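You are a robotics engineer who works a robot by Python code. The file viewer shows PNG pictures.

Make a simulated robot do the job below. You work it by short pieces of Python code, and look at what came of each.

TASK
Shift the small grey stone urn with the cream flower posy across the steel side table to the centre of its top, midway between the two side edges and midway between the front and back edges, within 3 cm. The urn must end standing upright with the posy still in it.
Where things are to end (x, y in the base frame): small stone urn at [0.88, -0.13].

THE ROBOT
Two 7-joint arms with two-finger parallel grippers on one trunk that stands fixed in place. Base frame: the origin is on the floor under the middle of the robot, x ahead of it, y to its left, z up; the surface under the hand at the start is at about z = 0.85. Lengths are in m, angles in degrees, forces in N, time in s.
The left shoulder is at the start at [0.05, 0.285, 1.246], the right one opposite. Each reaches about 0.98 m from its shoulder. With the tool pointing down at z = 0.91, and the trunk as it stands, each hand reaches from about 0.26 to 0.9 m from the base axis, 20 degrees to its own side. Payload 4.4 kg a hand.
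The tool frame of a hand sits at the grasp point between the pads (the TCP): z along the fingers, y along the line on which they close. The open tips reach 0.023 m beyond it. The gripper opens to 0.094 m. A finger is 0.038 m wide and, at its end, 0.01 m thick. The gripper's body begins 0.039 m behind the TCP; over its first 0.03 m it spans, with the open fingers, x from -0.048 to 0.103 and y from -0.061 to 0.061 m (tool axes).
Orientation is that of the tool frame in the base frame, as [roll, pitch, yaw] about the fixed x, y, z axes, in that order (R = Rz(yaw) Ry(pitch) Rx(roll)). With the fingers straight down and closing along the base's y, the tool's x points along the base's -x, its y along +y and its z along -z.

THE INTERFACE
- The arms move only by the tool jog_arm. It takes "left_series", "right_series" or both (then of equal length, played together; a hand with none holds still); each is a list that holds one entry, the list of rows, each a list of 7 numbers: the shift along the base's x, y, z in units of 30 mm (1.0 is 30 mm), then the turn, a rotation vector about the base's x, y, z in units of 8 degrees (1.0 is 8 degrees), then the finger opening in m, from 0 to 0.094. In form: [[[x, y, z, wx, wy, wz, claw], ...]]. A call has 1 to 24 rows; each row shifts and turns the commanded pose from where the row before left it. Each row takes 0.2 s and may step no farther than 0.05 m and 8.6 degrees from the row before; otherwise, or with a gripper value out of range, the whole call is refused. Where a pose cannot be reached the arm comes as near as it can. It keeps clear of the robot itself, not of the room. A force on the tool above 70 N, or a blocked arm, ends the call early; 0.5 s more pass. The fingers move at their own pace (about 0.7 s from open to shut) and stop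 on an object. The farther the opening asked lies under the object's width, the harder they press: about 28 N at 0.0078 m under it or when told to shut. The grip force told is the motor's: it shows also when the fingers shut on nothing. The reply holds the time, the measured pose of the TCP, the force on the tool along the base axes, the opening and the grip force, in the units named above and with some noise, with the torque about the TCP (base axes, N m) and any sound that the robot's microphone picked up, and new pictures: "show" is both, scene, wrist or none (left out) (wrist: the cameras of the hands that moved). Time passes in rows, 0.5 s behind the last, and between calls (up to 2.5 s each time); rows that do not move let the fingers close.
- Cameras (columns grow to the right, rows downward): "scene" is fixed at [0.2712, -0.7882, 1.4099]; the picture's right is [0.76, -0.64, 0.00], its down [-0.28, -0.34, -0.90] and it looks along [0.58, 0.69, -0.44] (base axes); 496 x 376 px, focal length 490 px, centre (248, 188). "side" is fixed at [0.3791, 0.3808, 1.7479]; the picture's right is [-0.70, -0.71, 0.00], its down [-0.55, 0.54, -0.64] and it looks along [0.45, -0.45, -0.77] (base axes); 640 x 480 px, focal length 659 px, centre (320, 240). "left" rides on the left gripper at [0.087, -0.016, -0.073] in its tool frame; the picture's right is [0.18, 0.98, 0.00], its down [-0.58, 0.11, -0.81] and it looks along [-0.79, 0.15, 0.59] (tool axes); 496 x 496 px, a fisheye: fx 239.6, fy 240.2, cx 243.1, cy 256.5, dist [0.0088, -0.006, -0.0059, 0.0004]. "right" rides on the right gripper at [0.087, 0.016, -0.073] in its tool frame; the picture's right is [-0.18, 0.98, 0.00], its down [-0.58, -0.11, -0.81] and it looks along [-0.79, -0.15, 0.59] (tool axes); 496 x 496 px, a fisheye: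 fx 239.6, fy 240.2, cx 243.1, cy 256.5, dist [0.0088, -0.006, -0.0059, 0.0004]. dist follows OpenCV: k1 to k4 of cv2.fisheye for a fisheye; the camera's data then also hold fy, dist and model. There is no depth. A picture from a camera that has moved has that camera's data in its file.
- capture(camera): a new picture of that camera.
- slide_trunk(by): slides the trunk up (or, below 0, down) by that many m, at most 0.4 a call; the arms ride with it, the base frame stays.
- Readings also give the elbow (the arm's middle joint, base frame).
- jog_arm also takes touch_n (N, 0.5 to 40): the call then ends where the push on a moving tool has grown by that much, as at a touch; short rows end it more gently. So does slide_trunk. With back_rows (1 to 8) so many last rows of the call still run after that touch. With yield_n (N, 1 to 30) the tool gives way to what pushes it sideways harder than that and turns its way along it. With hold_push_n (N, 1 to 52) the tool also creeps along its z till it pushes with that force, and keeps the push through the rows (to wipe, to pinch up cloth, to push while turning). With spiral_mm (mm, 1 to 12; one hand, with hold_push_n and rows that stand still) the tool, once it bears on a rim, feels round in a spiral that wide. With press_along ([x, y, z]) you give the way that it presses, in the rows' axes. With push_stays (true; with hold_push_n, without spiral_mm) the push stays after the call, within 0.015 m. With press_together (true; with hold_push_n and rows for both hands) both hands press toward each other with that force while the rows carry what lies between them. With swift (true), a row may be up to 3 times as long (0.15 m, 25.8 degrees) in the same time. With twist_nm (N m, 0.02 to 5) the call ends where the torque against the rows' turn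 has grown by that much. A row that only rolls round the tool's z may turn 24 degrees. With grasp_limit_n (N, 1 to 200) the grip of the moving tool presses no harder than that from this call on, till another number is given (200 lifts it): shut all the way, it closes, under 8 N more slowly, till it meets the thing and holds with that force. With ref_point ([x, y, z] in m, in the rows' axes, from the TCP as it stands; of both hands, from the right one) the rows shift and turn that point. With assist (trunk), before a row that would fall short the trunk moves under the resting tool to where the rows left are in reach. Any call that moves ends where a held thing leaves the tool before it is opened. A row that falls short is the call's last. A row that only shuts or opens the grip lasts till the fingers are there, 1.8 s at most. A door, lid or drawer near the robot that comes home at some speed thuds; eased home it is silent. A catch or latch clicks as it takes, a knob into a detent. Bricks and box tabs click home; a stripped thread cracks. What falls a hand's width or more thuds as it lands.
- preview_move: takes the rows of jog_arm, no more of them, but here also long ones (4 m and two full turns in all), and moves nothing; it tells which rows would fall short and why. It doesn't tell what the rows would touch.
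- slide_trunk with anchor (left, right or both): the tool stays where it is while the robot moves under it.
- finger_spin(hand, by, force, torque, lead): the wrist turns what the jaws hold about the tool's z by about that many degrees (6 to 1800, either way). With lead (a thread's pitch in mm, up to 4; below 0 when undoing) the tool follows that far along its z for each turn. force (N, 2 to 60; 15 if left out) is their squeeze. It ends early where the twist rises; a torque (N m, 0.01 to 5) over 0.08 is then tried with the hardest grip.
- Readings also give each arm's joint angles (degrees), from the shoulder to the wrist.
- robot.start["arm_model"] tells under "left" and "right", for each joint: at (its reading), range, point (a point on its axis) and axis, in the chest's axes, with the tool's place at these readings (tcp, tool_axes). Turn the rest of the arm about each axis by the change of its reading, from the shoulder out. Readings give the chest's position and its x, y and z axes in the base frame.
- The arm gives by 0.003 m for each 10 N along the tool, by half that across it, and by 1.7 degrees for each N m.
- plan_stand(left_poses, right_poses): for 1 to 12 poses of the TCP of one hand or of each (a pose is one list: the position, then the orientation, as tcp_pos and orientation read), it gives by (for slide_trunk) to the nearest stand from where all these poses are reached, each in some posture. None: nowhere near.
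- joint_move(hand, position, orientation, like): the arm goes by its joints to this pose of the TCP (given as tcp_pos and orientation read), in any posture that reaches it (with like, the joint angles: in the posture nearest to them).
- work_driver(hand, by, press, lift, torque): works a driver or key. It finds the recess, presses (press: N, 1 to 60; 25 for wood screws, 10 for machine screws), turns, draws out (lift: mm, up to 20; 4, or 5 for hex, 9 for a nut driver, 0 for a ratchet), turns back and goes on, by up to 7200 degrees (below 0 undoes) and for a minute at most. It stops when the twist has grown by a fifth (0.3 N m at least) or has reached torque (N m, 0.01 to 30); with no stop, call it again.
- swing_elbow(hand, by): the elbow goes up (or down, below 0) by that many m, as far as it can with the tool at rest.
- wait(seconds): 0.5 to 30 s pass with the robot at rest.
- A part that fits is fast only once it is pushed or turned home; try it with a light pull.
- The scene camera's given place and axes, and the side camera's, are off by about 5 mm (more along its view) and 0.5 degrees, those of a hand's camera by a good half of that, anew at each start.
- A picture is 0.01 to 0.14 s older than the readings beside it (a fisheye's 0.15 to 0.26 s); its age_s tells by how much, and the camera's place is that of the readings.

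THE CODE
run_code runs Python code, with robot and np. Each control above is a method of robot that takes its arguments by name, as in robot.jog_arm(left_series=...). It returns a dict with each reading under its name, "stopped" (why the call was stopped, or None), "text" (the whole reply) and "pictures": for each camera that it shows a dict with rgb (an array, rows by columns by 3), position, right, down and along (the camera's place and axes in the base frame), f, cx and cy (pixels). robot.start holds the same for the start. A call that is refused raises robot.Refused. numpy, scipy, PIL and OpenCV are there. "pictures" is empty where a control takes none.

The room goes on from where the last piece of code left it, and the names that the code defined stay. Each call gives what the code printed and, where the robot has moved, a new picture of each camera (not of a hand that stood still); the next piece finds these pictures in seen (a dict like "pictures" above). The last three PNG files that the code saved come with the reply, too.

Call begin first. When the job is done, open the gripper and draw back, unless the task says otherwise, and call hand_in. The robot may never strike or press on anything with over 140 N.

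Request:
begin()

```text
The code runs in /workdir/runs/start0.
time_s: 0.0
left_tcp_pos: [0.6457, 0.2675, 1.1421]
left_orientation: [-180.0, 0.0, -179.9]
left_ft_force: [0.7, -1.3, 1.1]
left_moment: [0.02, 0.02, -0.04]
left_width: 0.0938
left_gripper_force: 0.0
left_joint angles: [70.3, 36.1, -52.6, 91.7, 73.4, -115.0, 46.7]
left_elbow: [0.3824, 0.5202, 1.1401]
right_tcp_pos: [0.496, -0.2882, 1.2207]
right_orientation: [-180.0, 0.0, -180.0]
right_ft_force: [0.6, -0.3, -0.4]
right_moment: [0.02, 0.04, 0.01]
right_width: 0.094
right_gripper_force: 0.0
right_joint angles: [80.3, 51.7, -57.2, 116.4, -84.0, 115.2, -115.7]
right_elbow: [0.3191, -0.6054, 1.2087]
trunk travel left (down, up): [-0.325, 0.238]
chest position: [0.0003, -0.0007, 1.2463]
chest axes: [[1.0, 0.0, 0.0], [0.0, 1.0, 0.0], [0.0, 0.0, 1.0]]
at 0 s; pictures: scene, right, left, side
```

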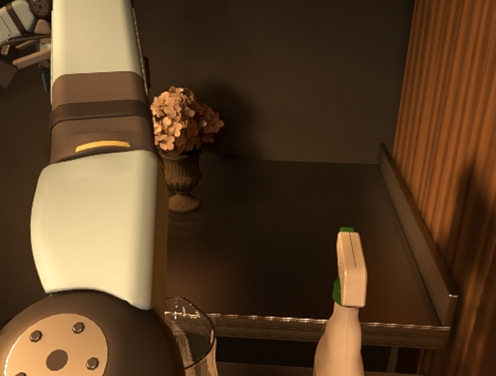

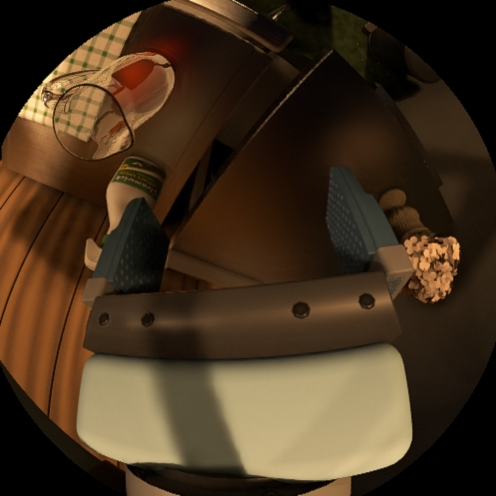

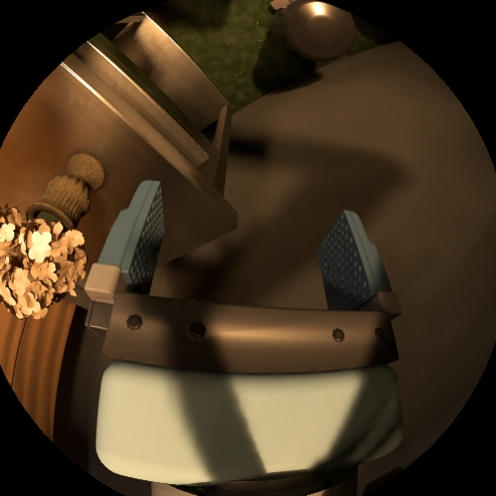

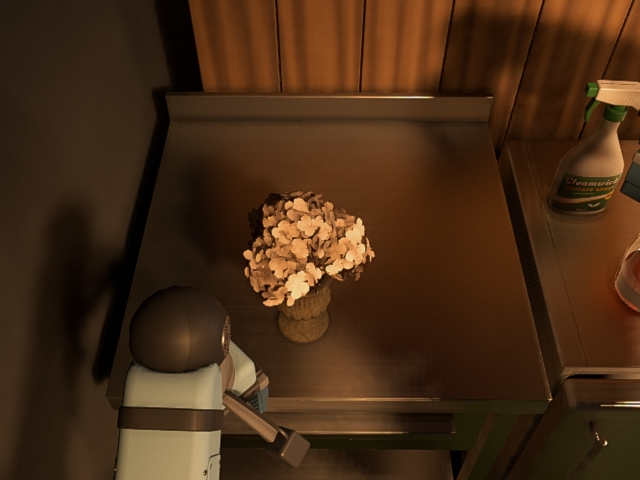

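```python
from PIL import Image
import cv2
S=robot.start
print(S.keys())
P=S['pictures']
for k,v in P.items():
    print(k,{a:(b if a!='rgb' else b.shape) for a,b in v.items()})
def up(p,name,box=None,s=2,gamma=0.6):
    im=p['rgb']
    if box: im=im[box[1]:box[3],box[0]:box[2]]
    im=(255*(im/255.)**gamma).astype(np.uint8)
    Image.fromarray(im).resize((im.shape[1]*s,im.shape[0]*s),Image.BICUBIC).save(name)
up(P['side'],'side.png');up(P['scene'],'scene.png');up(P['left'],'left.png')
print(S['arm_model'])
```

```text
dict_keys(['stopped', 'text', 'time_s', 'left_tcp_pos', 'left_orientation', 'left_ft_force', 'left_moment', 'left_width', 'left_gripper_force', 'left_joint angles', 'left_elbow', 'right_tcp_pos', 'right_orientation', 'right_ft_force', 'right_moment', 'right_width', 'right_gripper_force', 'right_joint angles', 'right_elbow', 'trunk travel left (down, up)', 'chest position', 'chest axes', 'pictures', 'arm_model'])
scene {'position': array([ 0.2712, -0.7882,  1.4099]), 'right': array([ 0.7646, -0.6445,  0.    ]), 'down': array([-0.2831, -0.3359, -0.8984]), 'along': array([ 0.579 ,  0.6869, -0.4393]), 'f': 490.0, 'cx': 248.0, 'cy': 188.0, 'age_s': 0.096, 'rgb': (376, 496, 3)}
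right {'position': array([ 0.4091, -0.2711,  1.2942]), 'right': array([ 1.840e-01,  9.829e-01, -4.000e-04]), 'down': array([ 0.5812, -0.1085,  0.8066]), 'along': array([ 0.7927, -0.1487, -0.5912]), 'f': 239.6, 'cx': 243.1, 'cy': 256.5, 'fy': 240.2, 'dist': array([ 0.0088, -0.006 , -0.0059,  0.0004]), 'model': 'fisheye', 'age_s': 0.152, 'rgb': (496, 496, 3)}
left {'position': array([0.5613, 0.2504, 1.2167]), 'right': array([-1.840e-01,  9.829e-01,  1.000e-04]), 'down': array([0.5825, 0.109 , 0.8056]), 'along': array([ 0.7917,  0.1483, -0.5925]), 'f': 239.6, 'cx': 243.1, 'cy': 256.5, 'fy': 240.2, 'dist': array([ 0.0088, -0.006 , -0.0059,  0.0004]), 'model': 'fisheye', 'age_s': 0.165, 'rgb': (496, 496, 3)}
side {'position': array([0.3791, 0.3808, 1.7479]), 'right': array([-0.7035, -0.7107,  0.    ]), 'down': array([-0.5474,  0.542 , -0.6376]), 'along': array([ 0.4531, -0.4486, -0.7703]), 'f': 659.4, 'cx': 320.0, 'cy': 240.0, 'age_s': 0.089, 'rgb': (480, 640, 3)}
{'left': {'at': [70.34, 36.11, -52.57, 91.71, 73.39, -115.02, 46.71], 'range': [[-66.0, 170.0], [-23.0, 147.0], [-147.0, 147.0], [2.0, 144.0], [-164.0, 164.0], [-115.0, 115.0], [-172.0, 172.0]], 'point': [[0.05, 0.2094, 0.0], [0.05, 0.285, 0.0], [0.1459, 0.3593, -0.0343], [0.3824, 0.5197, -0.1059], [0.4777, 0.4467, -0.0569], [0.6469, 0.2675, 0.058], [0.6469, 0.2675, 0.003]], 'axis': [[0.0, -1.0, 0.0], [0.3365, 0.0, 0.9417], [-0.7608, -0.5893, 0.2718], [0.0701, -0.491, -0.8683], [-0.6222, 0.6589, -0.4227], [-0.7271, -0.6865, 0.0003], [0.0003, 0.0001, 1.0]], 'slides': [False, False, False, False, False, False, False], 'tcp': [0.6469, 0.2675, -0.104], 'tool_axes': [[-1.0, -0.0011, 0.0003], [-0.0011, 1.0, -0.0001], [-0.0003, -0.0001, -1.0]]}, 'right': {'at': [80.35, 51.75, -57.21, 116.41, -83.96, 115.16, -115.72], 'range':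 [[-66.0, 170.0], [-23.0, 147.0], [-147.0, 147.0], [2.0, 144.0], [-164.0, 164.0], [-115.0, 115.0], [-172.0, 172.0]], 'point': [[0.05, -0.2094, 0.0], [0.05, -0.285, 0.0], [0.1269, -0.3839, -0.0131], [0.3212, -0.6044, -0.0351], [0.389, -0.5095, 0.0212], [0.4958, -0.2877, 0.1368], [0.4958, -0.2877, 0.0818]], 'axis': [[0.0, -1.0, 0.0], [-0.1677, 0.0, -0.9858], [0.6104, -0.7853, -0.1038], [-0.2783, -0.3353, 0.9001], [0.3928, 0.8154, 0.4252], [-0.9009, 0.434, 0.0001], [-0.0001, 0.0001, -1.0]], 'slides': [False, False, False, False, False, False, False], 'tcp': [0.4958, -0.2877, -0.0252], 'tool_axes': [[-1.0, -0.0001, 0.0001], [-0.0001, 1.0, 0.0001], [-0.0001, 0.0001, -1.0]]}}
at 0 s; pictures: side.png, scene.png, left.png
```

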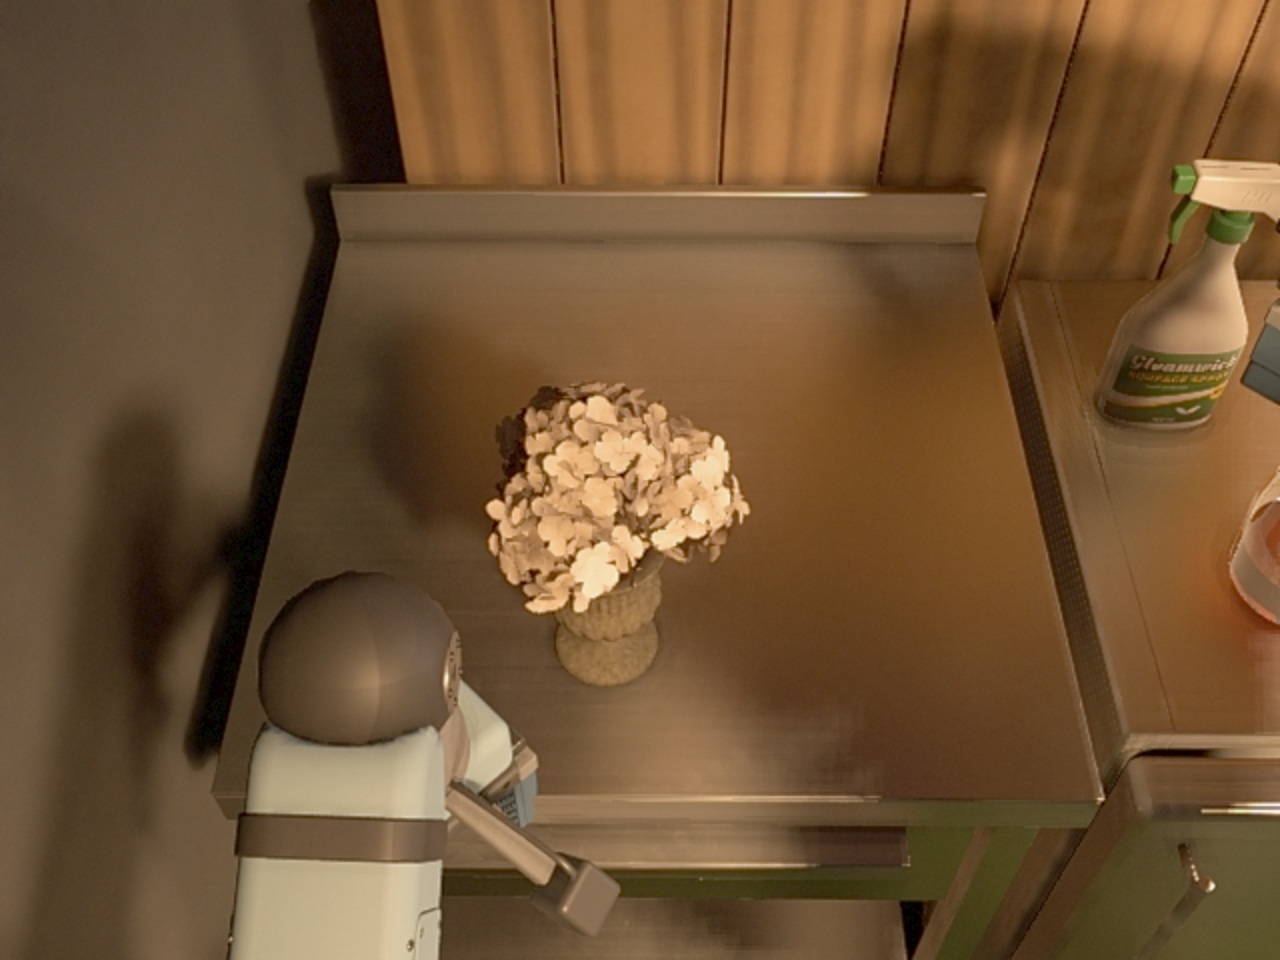

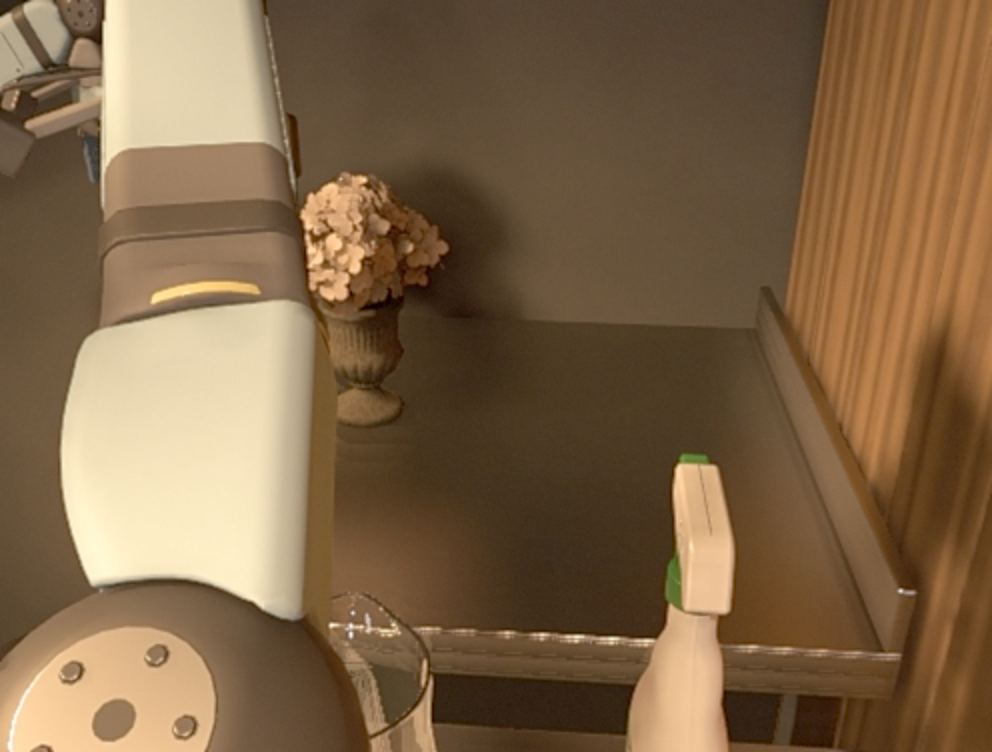

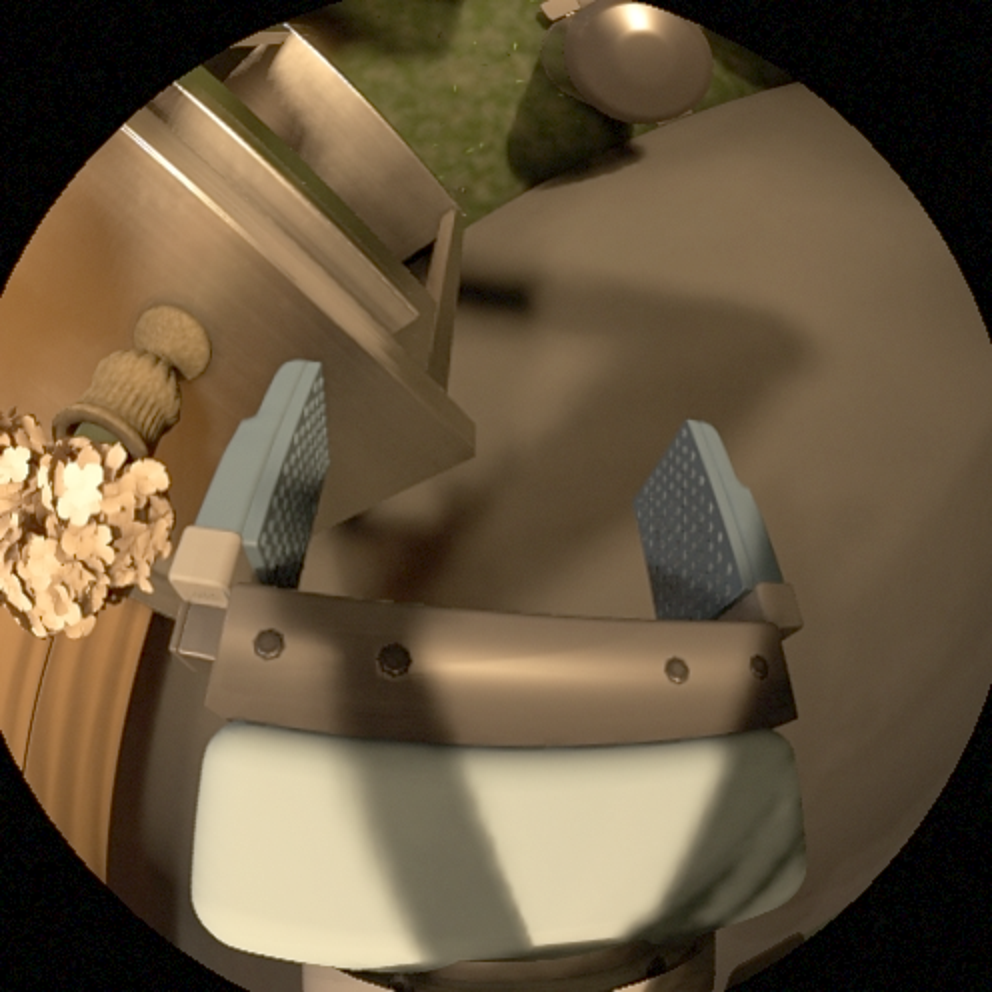

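```python
def ray(p,u,v):
    if p.get('model')=='fisheye':
        K=np.array([[p['f'],0,p['cx']],[0,p['fy'],p['cy']],[0,0,1]])
        x=(u-p['cx'])/p['f'];y=(v-p['cy'])/p['fy']
        rd=np.hypot(x,y);th=rd;k=p['dist']
        for i in range(20):
            th=rd/(1+k[0]*th**2+k[1]*th**4+k[2]*th**6+k[3]*th**8)
        d=np.array([np.sin(th)*x/rd,np.sin(th)*y/rd,np.cos(th)])
    else:
        d=np.array([(u-p['cx'])/p['f'],(v-p['cy'])/p['f'],1])
    d=d[0]*p['right']+d[1]*p['down']+d[2]*p['along']
    return np.array(p['position']),d/np.linalg.norm(d)
def proj(p,X):
    d=np.array(X)-p['position'];x,y,z=d@p['right'],d@p['down'],d@p['along']
    if p.get('model')=='fisheye':
        r=np.hypot(x,y);th=np.arctan2(r,z);k=p['dist']
        rd=th*(1+k[0]*th**2+k[1]*th**4+k[2]*th**6+k[3]*th**8)
        return np.array([p['cx']+p['f']*rd*x/r,p['cy']+p['fy']*rd*y/r])
    return np.array([p['cx']+p['f']*x/z,p['cy']+p['f']*y/z])
def onz(p,u,v,z):
    o,d=ray(p,u,v);return o+d*(z-o[2])/d[2]
def tri(*rs):
    A=np.zeros((3,3));b=np.zeros(3)
    for o,d in rs:
        M=np.eye(3)-np.outer(d,d);A+=M;b+=M@o
    X=np.linalg.solve(A,b)
    return X,[round(float(np.linalg.norm(np.cross(X-o,d))),4) for o,d in rs]
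np.set_printoptions(precision=4,suppress=True)
sd,sc,L,R=P['side'],P['scene'],P['left'],P['right']
print('BL',tri(ray(sd,170,119.5),ray(sc,377.5,164)))
print('BR',tri(ray(sd,488,122),ray(sc,441,326)))
print('FL',tri(ray(sd,107,397),ray(L,237,214)))
print('FR',tri(ray(sd,551,400),ray(R,332,50)))
print('foot',tri(ray(sd,303.5,322),ray(sc,183,203),ray(L,86.5,171)))
for z in (0.85,):
    C=[onz(sd,*uv,z) for uv in [(170,119.5),(488,122),(551,400),(107,397)]]
    print(np.array(C),np.mean(C,0))
up(sc,'a.png',(140,75,240,225),7);up(L,'b.png',(0,140,130,330),5);up(R,'c.png',s=2)
```

```text
BL (array([ 1.2865, -0.1105,  0.91  ]), [0.0047, 0.0047])
BR (array([ 0.8512, -0.5441,  0.9108]), [0.002, 0.002])
FL (array([0.9095, 0.2978, 0.8515]), [0.0056, 0.0056])
FR (array([ 0.4489, -0.1418,  0.8941]), [0.0017, 0.0017])
foot (array([0.776 , 0.0267, 0.9125]), [0.0033, 0.0037, 0.0051])
[[ 1.3586 -0.1493  0.85  ]
 [ 0.8879 -0.6135  0.85  ]
 [ 0.4508 -0.1687  0.85  ]
 [ 0.9147  0.2932  0.85  ]] [ 0.903  -0.1596  0.85  ]
at 0 s; pictures: a.png, b.png, c.png
```

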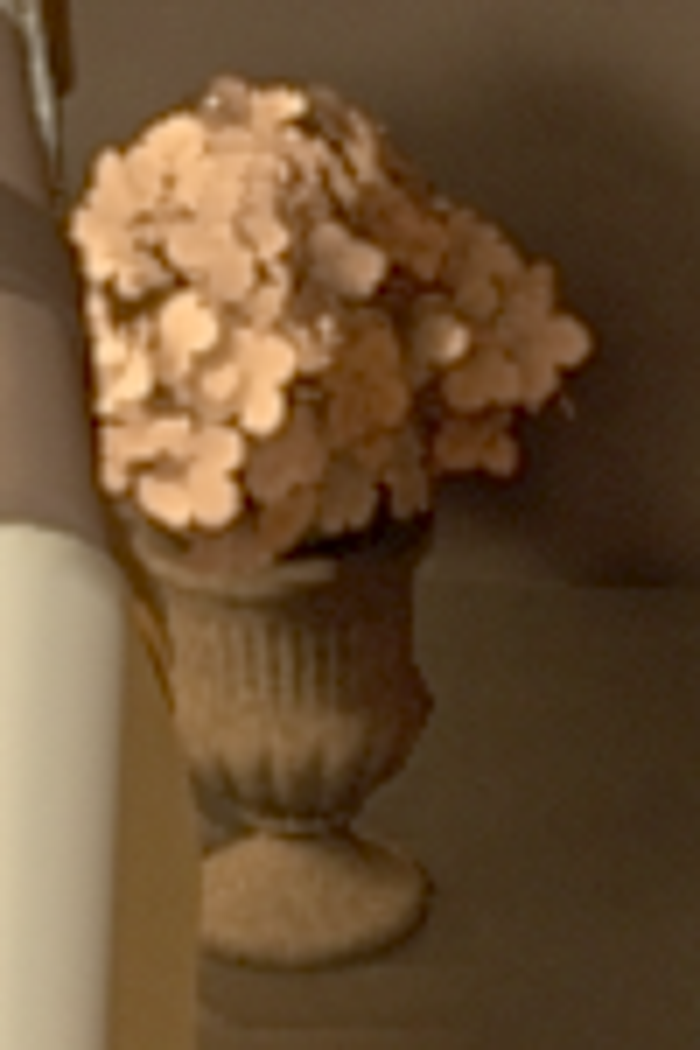

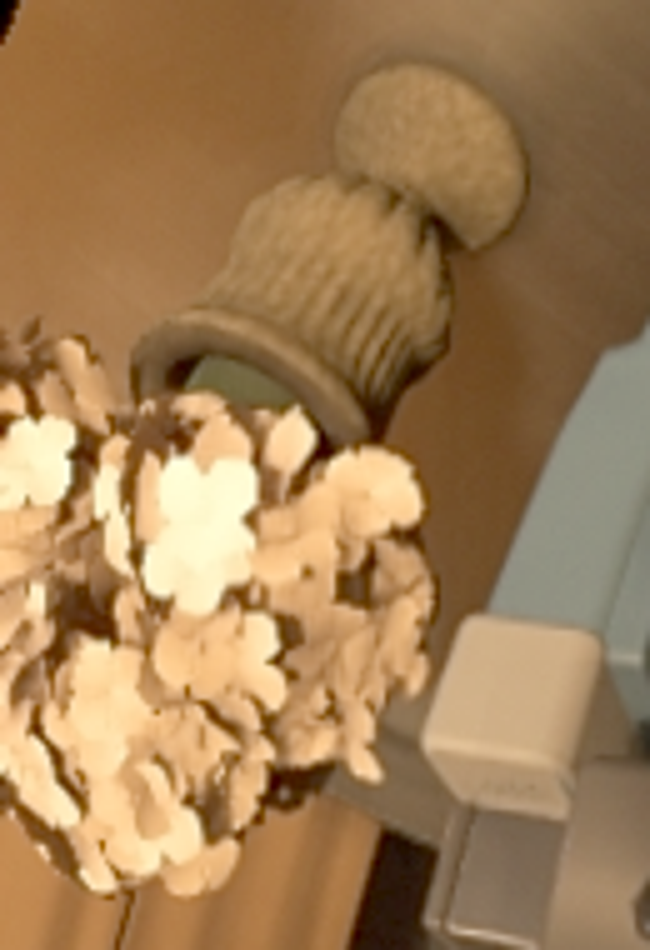

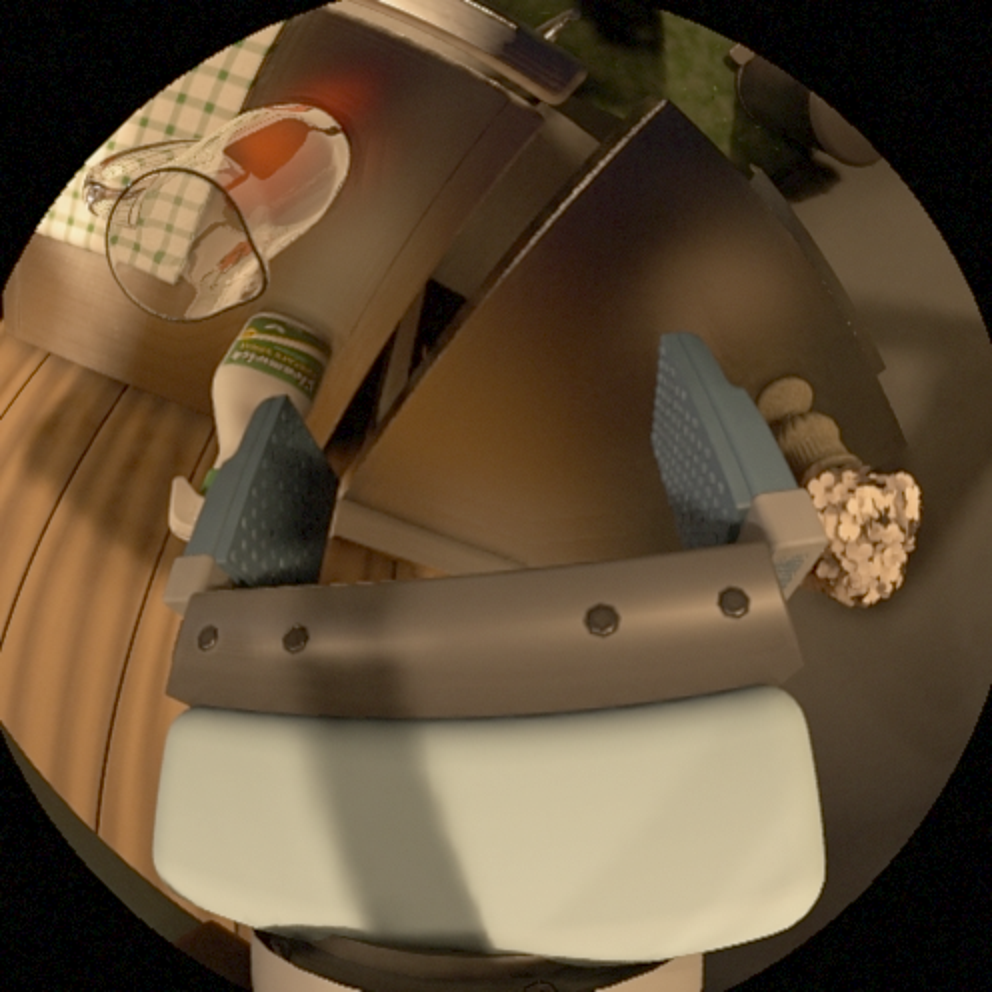

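```python
from scipy.spatial.transform import Rotation as Ro
for z in (0.89,0.90,0.91):
    C=[onz(sd,*uv,z) for uv in [(170,119.5),(488,122),(551,400),(107,397)]]
    print(z,np.array(C)[:,:2].ravel(),np.mean(C,0))
print('jug rim',tri(ray(sc,178,334),ray(R,94,122)))
print('bottle top',tri(ray(sc,347,229),ray(sd,593,84)))
def Rt(h,pitch=0,camup=True):
    h=np.radians(h);p=np.radians(pitch)
    z=np.array([np.cos(h)*np.cos(p),np.sin(h)*np.cos(p),-np.sin(p)])
    x=np.array([np.cos(h)*np.sin(p),np.sin(h)*np.sin(p),np.cos(p)])*(1 if camup else -1)
    return np.column_stack([x,np.cross(z,x),z])
def eul(M): return Ro.from_matrix(M).as_euler('xyz',degrees=True).tolist()
import warnings;warnings.filterwarnings('ignore')
for h in (-15,-30,-45):
    d=Rt(h)[:,2]
    poses=[list(np.array([.776,.027,.98])-d*k)+eul(Rt(h,0.5)) for k in (0.2,0.01)]+[list(np.array([.88,-.13,.99])-d*0.01)+eul(Rt(h,0.5))]
    print(h,robot.plan_stand(left_poses=poses)['text'])
```

```text
0.89 [ 1.3149 -0.1257  0.8652 -0.5692  0.4476 -0.1442  0.8908  0.2971] [ 0.8796 -0.1355  0.89  ]
0.9 [ 1.304  -0.1198  0.8595 -0.5581  0.4468 -0.1381  0.8848  0.2981] [ 0.8738 -0.1295  0.9   ]
0.91 [ 1.2931 -0.1139  0.8539 -0.5471  0.446  -0.132   0.8789  0.299 ] [ 0.868  -0.1235  0.91  ]
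jug rim (array([ 0.4573, -0.4493,  1.0563]), [0.006, 0.006])
bottle top (array([ 0.6699, -0.4933,  1.124 ]), [0.0026, 0.0026])
-15 by: -0.2
-30 by: -0.2
-45 by: -0.2
at 0 s; pictures: scene, side
```

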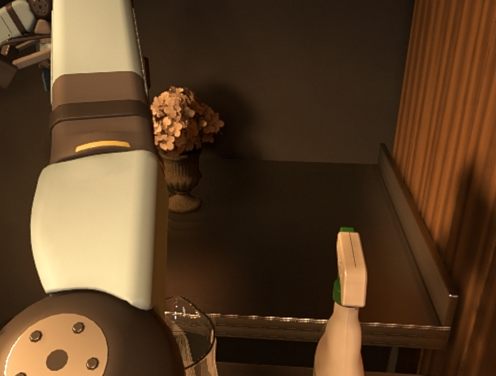

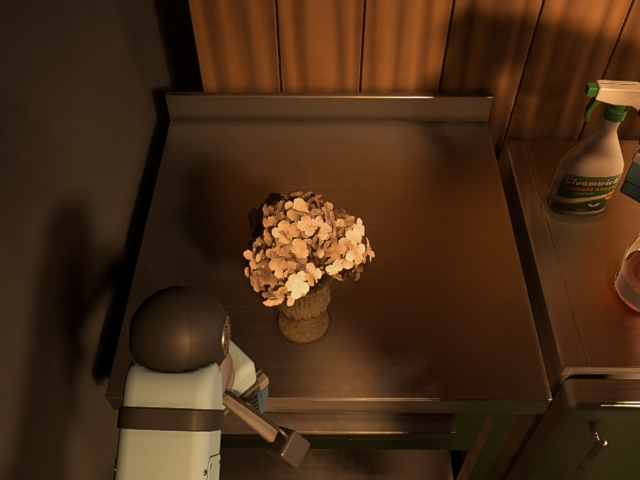

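```python
from scipy.optimize import least_squares
AM=S['arm_model']
def fk(hand,q,chest):
    m=AM[hand];Rm=np.eye(3);t=np.zeros(3);pts=[]
    for i in range(7):
        p=np.array(m['point'][i]);a=np.array(m['axis'][i]);a/=np.linalg.norm(a)
        pts.append(Rm@p+t+chest)
        Ri=Ro.from_rotvec(a*np.radians(q[i]-m['at'][i])).as_matrix()
        t=t+Rm@(p-Ri@p);Rm=Rm@Ri
    return Rm@np.array(m['tcp'])+t+chest,Rm@np.array(m['tool_axes']).T,np.array(pts)
def ik(hand,pos,M,chest,q0,w=1e-4):
    rg=np.array(AM[hand]['range'])
    def f(q):
        p,Rr,_=fk(hand,q,chest)
        return np.r_[p-pos,0.3*Ro.from_matrix(Rr@M.T).as_rotvec(),w*0.1*(q-q0)]
    r=least_squares(f,np.clip(q0,rg[:,0]+1,rg[:,1]-1),bounds=(rg[:,0],rg[:,1]))
    return r.x,np.linalg.norm(r.fun[:6])
rng=np.random.default_rng(0)
rg=np.array(AM['left']['range'])
for dz in (-0.1,-0.15,-0.2):
  ch=np.array([0,0,1.246+dz])
  for h in (-35,):
    M=Rt(h);d=M[:,2]
    for nm,pos in (('grasp',np.array([.776,.027,.98])-d*.01),('place',np.array([.88,-.13,.98])-d*.01)):
        print(dz,h,nm)
        for k in range(6):
            q,e=ik('left',pos,M,ch,rng.uniform(rg[:,0],rg[:,1]),1e-5)
            if e<2e-3: print('  ',q.round(0),fk('left',q,ch)[2][3].round(3))
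```

```text
-0.1 -35 grasp
   [  95.   22. -121.   86.  -37.  -38.  -39.] [0.446 0.425 1.168]
   [  31.  -23.    4.   86. -144.   44.  -51.] [0.266 0.122 0.824]
   [  37.    5.  -29.   86. -149.   26.   -7.] [0.317 0.311 0.822]
   [  31.  -23.    4.   86. -144.   44.  -51.] [0.266 0.122 0.824]
-0.1 -35 place
   [  65.   -6.  -60.   44.  -24.   -7. -107.] [0.431 0.225 0.979]
   [ 64.  -7. -56.  44. 164.   7.  62.] [0.427 0.22  0.972]
   [  57.  -13.  -33.   44. -144.    9.  -14.] [0.4   0.178 0.939]
-0.15 -35 grasp
   [ 34. -22.   1.  88.  31. -46. 137.] [0.285 0.129 0.785]
   [  56.   21.  -56.   88.    8.  -23. -134.] [0.384 0.422 0.881]
-0.15 -35 place
   [ 102.  -13. -147.   47.  -28.  -29.   -6.] [0.452 0.181 1.161]
   [  55.  -22.  -10.   47. -146.   20.  -37.] [0.38  0.122 0.892]
   [  61.  -10.  -40.   47.   22.  -12. -171.] [0.418 0.197 0.912]
-0.2 -35 grasp
   [  58.   20.  -52.   90. -164.   28.   38.] [0.395 0.415 0.843]
   [  42.   -1.  -22.   90. -151.   39.   -9.] [0.345 0.273 0.746]
-0.2 -35 place
   [ 61. -15. -27.  50.  26. -20. 172.] [0.411 0.168 0.865]
   [ 84.  -0. -89.  50. 164.  15. 101.] [0.467 0.262 1.002]
   [ 84.  -0. -88.  50. 164.  15. 101.] [0.467 0.262 1.002]
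   [ 87.  -0. -95.  50. 160.  16. 111.] [0.469 0.262 1.02 ]
at 0 s; pictures: none, as the robot has not moved
```

```python
last=S
def pose(hand,r=None):
    r=r or last
    return np.array(r[hand+'_tcp_pos']),Ro.from_euler('xyz',r[hand+'_orientation'],degrees=True).as_matrix()
def rows(dp,rv=(0,0,0),w=0.094,step=0.025,astep=6,n=None):
    dp=np.array(dp,float);rv=np.array(rv,float)
    n=n or max(1,int(np.ceil(max(np.linalg.norm(dp)/step,np.linalg.norm(rv)/astep))))
    return [list(map(float,np.r_[dp/n/0.03,rv/n/8,w])) for i in range(n)]
rr=rows((-0.17,-0.02,0.03),n=10); lr=rows((-0.10,0.0,0.03),n=10)
print(robot.preview_move(left_series=[lr],right_series=[rr])['text'])
last=robot.jog_arm(left_series=[lr],right_series=[rr]);print(last['text'])
```

```text
every row is in reach
time_s: 2.5
left_tcp_pos: [0.5479, 0.2676, 1.1704]
left_orientation: [-180.0, 0.0, -179.9]
left_ft_force: [-1.1, -0.7, 0.1]
left_moment: [0.0, 0.02, 0.01]
left_width: 0.0938
left_gripper_force: 0.1
left_joint angles: [83.5, 48.8, -68.4, 109.6, 91.5, -107.1, 60.3]
left_elbow: [0.3404, 0.59, 1.2159]
right_tcp_pos: [0.326, -0.3066, 1.2494]
right_orientation: [-180.0, 0.0, -180.0]
right_ft_force: [-0.2, 0.0, -0.6]
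right_moment: [0.01, 0.02, -0.01]
right_width: 0.094
right_gripper_force: 0.0
right_joint angles: [100.4, 68.4, -66.3, 138.8, -61.3, 108.1, -104.1]
right_elbow: [0.216, -0.668, 1.2766]
left joints allow a turn about the tool's z of: [230.0, -110.0]
right joints allow a turn about the tool's z of: [280.0, -70.0]
trunk travel left (down, up): [-0.325, 0.238]
chest position: [0.0009, 0.0, 1.2402]
chest axes: [[1.0, 0.0, -0.0004], [0.0, 1.0, 0.0001], [0.0004, -0.0001, 1.0]]
at 3 s; pictures: scene, right, left, side
```

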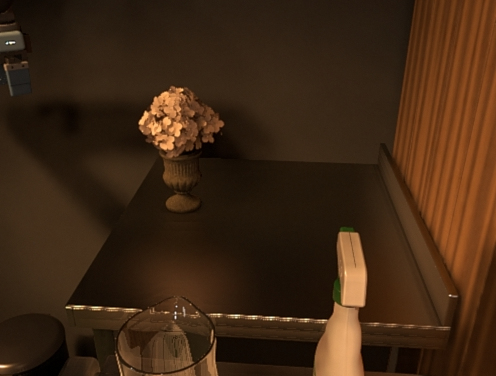

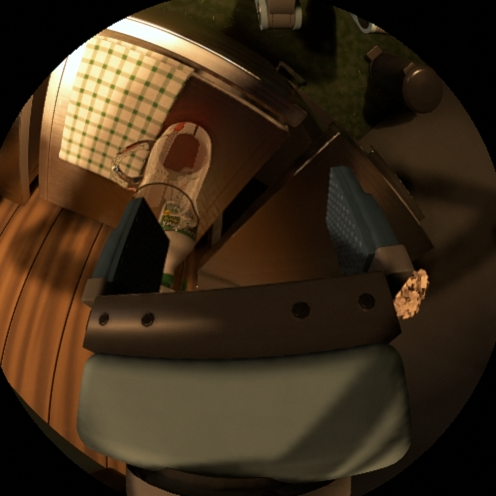

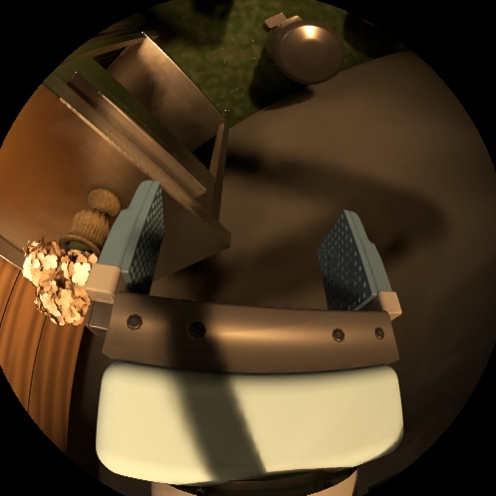

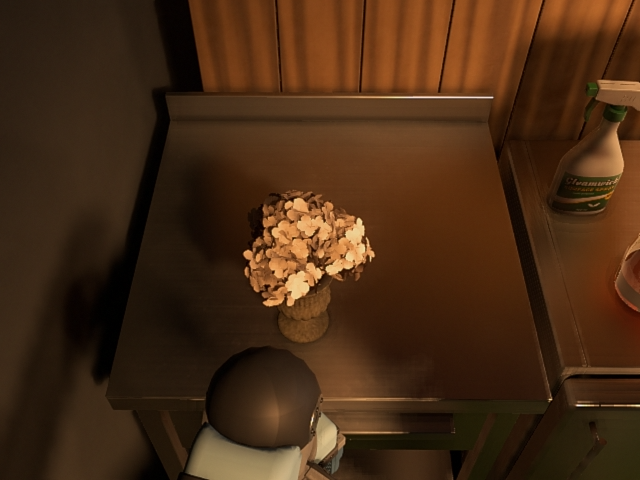

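```python
P1=seen
print('floor thing',tri(ray(P1['left'],306,54),ray(P1['right'],422,90),ray(P1['scene'],30,335)))
print('FR',tri(ray(P1['side'],551,400),ray(P1['scene'],66,306),ray(P1['right'],337,133)))
print('FL',tri(ray(P1['side'],107,398),ray(P1['scene'],159,157),ray(P1['left'],231,245)))
p0,M0=pose('left')
M1=Rt(-35);p1=np.array([.776,.027,1.10])-M1[:,2]*0.22
Mmid=Rt(-35,0,False)
rvA=Ro.from_matrix(Mmid@M0.T).as_rotvec()
N=32
def path(t): 
    return p0+(p1-p0)*t, Ro.from_rotvec(rvA*t).as_matrix()@M0@Ro.from_rotvec([0,0,np.pi*t]).as_matrix()
q=np.array(last['left_joint angles']);ch=np.array(last['chest position'])
rws=[]
for i in range(1,N+1):
    pa,Ma=path((i-1)/N);pb,Mb=path(i/N)
    rws.append(list(map(float,np.r_[(pb-pa)/0.03,np.degrees(Ro.from_matrix(Mb@Ma.T).as_rotvec())/8,0.094])))
    q,e=ik('left',pb,Mb,ch,q)
    if i%4==0: print(q.round(0),round(e,4),fk('left',q,ch)[2][3].round(2),(pb+Mb@[.087,-.016,-.073]).round(2))
print(np.linalg.norm(np.array(rws)[:,3:6],axis=1).max()*8)
print(robot.preview_move(left_series=[rws[:24]])['text'])
up(P1['scene'],'a.png',(125,75,240,225),7)
```

```text
floor thing (array([0.4849, 0.4579, 0.3816]), [0.0059, 0.0198, 0.0147])
FR (array([ 0.4467, -0.1412,  0.9021]), [0.0037, 0.0049, 0.0066])
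FL (array([0.8774, 0.3004, 0.9062]), [0.0023, 0.002, 0.0004])
[ 82.  50. -68. 114.  84. -98.  35.] 0.0 [0.33 0.6  1.21] [0.46 0.28 1.22]
[ 80.  52. -69. 118.  75. -88.  12.] 0.0 [0.32 0.6  1.2 ] [0.47 0.31 1.19]
[ 79.  54. -71. 122.  66. -77. -11.] 0.0 [0.31 0.61 1.2 ] [0.5  0.32 1.17]
[ 78.  55. -74. 125.  55. -66. -31.] 0.0 [0.3  0.62 1.19] [0.54 0.32 1.16]
[ 77.  56. -79. 126.  41. -55. -49.] 0.0 [0.3  0.62 1.19] [0.57 0.3  1.17]
[ 75.  56. -83. 126.  23. -45. -64.] 0.0 [0.29 0.62 1.18] [0.58 0.27 1.18]
[ 72.  55. -85. 125.   0. -38. -74.] 0.0 [0.3  0.62 1.16] [0.57 0.24 1.19]
[ 67.  53. -85. 121. -25. -34. -82.] 0.0 [0.3  0.61 1.14] [0.55 0.21 1.19]
7.081803831856999
every row is in reach
at 3 s; pictures: scene, side, a.png
```

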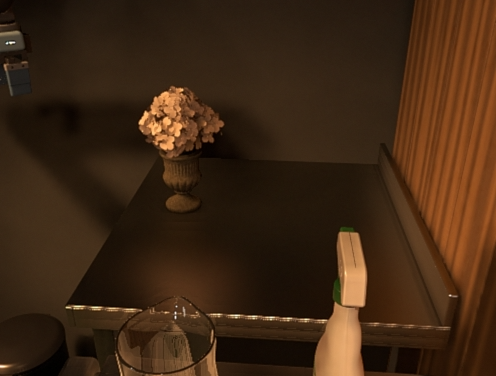

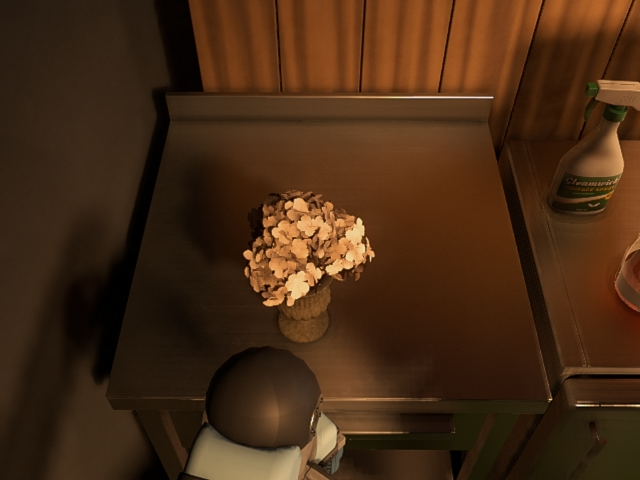

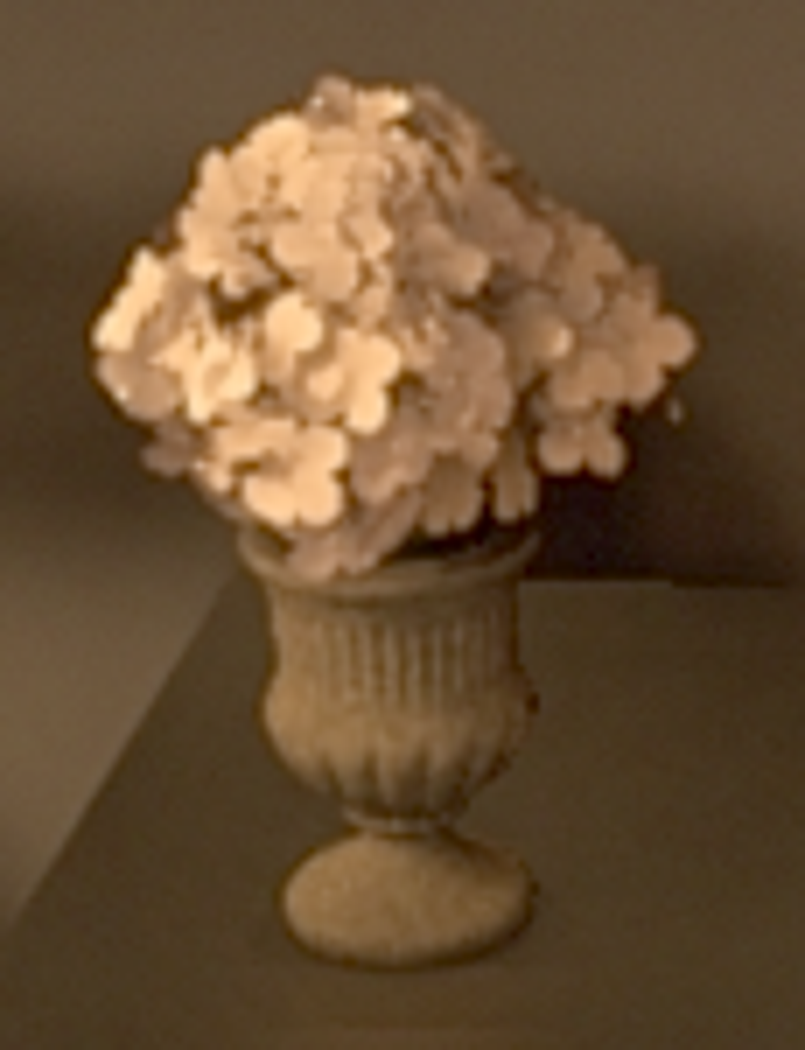

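```python
last=robot.jog_arm(left_series=[rws[:16]]);print(last['stopped'],last['left_joint angles'],last['left_elbow'])
if not last['stopped']:
    last=robot.jog_arm(left_series=[rws[16:]]);print(last['text'])
print(pose('left'))
```

```text
None [78.6, 55.1, -74.6, 124.6, 55.5, -66.1, -31.3] [0.3047, 0.6178, 1.1918]
time_s: 9.8
left_tcp_pos: [0.5962, 0.1523, 1.1021]
left_orientation: [130.2, -89.9, 14.9]
left_ft_force: [-0.4, -0.5, 0.9]
left_moment: [0.02, 0.02, 0.02]
left_width: 0.0938
left_gripper_force: 0.0
left_joint angles: [67.5, 53.0, -85.2, 121.5, -24.5, -34.0, -82.5]
left_elbow: [0.2948, 0.6066, 1.1368]
right_tcp_pos: [0.3246, -0.3068, 1.2508]
right_orientation: [-180.0, 0.0, -180.0]
right_ft_force: [0.9, 0.2, 0.8]
right_moment: [0.01, 0.02, -0.02]
right_width: 0.094
right_gripper_force: 0.0
right_joint angles: [101.0, 68.3, -66.7, 138.7, -61.0, 108.1, -104.0]
right_elbow: [0.2184, -0.6692, 1.2781]
left joints allow a turn about the tool's z of: [140.0, -290.0]
trunk travel left (down, up): [-0.32, 0.244]
chest position: [-0.0013, -0.0014, 1.2378]
chest axes: [[1.0, 0.0, -0.0001], [0.0, 1.0, -0.0002], [0.0001, 0.0002, 1.0]]
(array([0.5962, 0.1523, 1.1021]), array([[ 0.0017, -0.5721,  0.8202],
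       [ 0.0004, -0.8202, -0.5721],
       [ 1.    ,  0.0013, -0.0011]]))
at 10 s; pictures: scene, left, side
```

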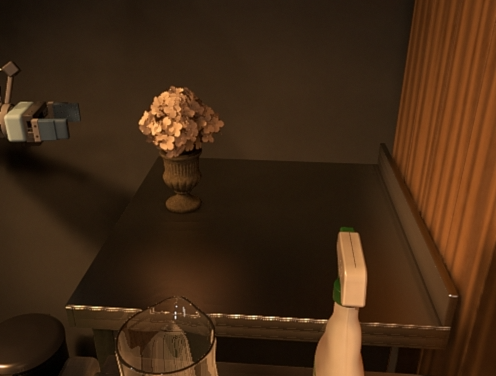

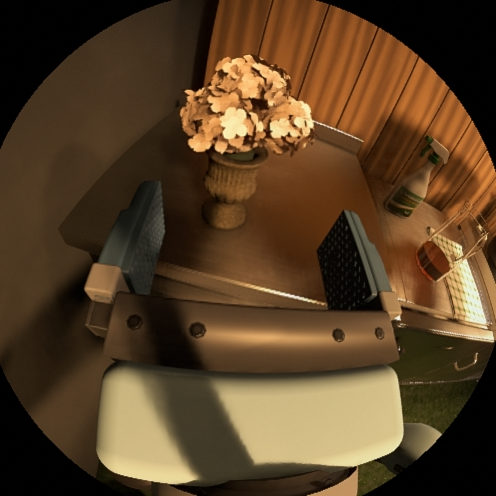

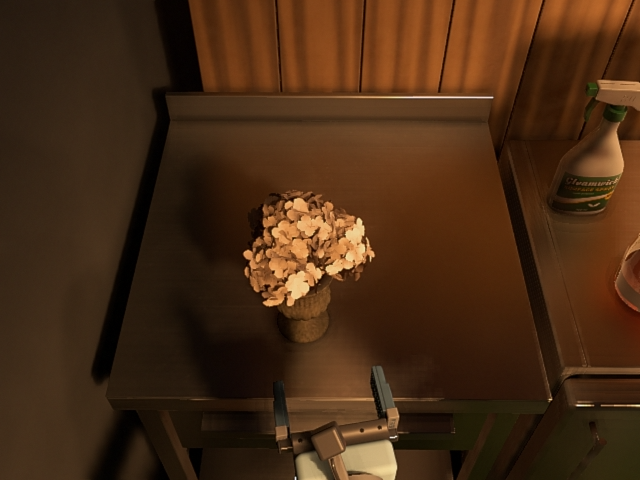

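```python
P2=seen
last=robot.slide_trunk(by=-0.11);print(last['text'])
P3={c:robot.capture(camera=c)['pictures'][c] for c in ('left','scene','side')}
up(P3['left'],'a.png',(130,20,370,260),4);up(P2['left'],'b.png',(130,20,370,260),4);up(P3['scene'],'c.png',(0,70,240,230),5)
```

```text
time_s: 11.7
left_tcp_pos: [0.5954, 0.1519, 0.9929]
left_orientation: [110.1, -89.7, 35.1]
left_ft_force: [-0.1, 0.3, 0.7]
left_moment: [0.03, 0.03, -0.01]
left_width: 0.0938
left_gripper_force: 0.1
left_joint angles: [68.1, 53.1, -86.1, 121.5, -25.2, -34.2, -81.4]
left_elbow: [0.2976, 0.6102, 1.0311]
right_tcp_pos: [0.3253, -0.308, 1.1395]
right_orientation: [-180.0, 0.0, -180.0]
right_ft_force: [0.2, -0.2, 0.0]
right_moment: [0.01, 0.0, 0.0]
right_width: 0.094
right_gripper_force: 0.0
right_joint angles: [100.5, 68.4, -66.4, 138.8, -61.2, 108.1, -104.0]
right_elbow: [0.2168, -0.6676, 1.1678]
trunk travel left (down, up): [-0.21, 0.354]
chest position: [-0.0003, 0.0013, 1.1304]
chest axes: [[1.0, 0.0, 0.0002], [0.0, 1.0, 0.0], [-0.0002, 0.0, 1.0]]
at 12 s; pictures: scene, right, left, side, a.png, b.png, c.png
```

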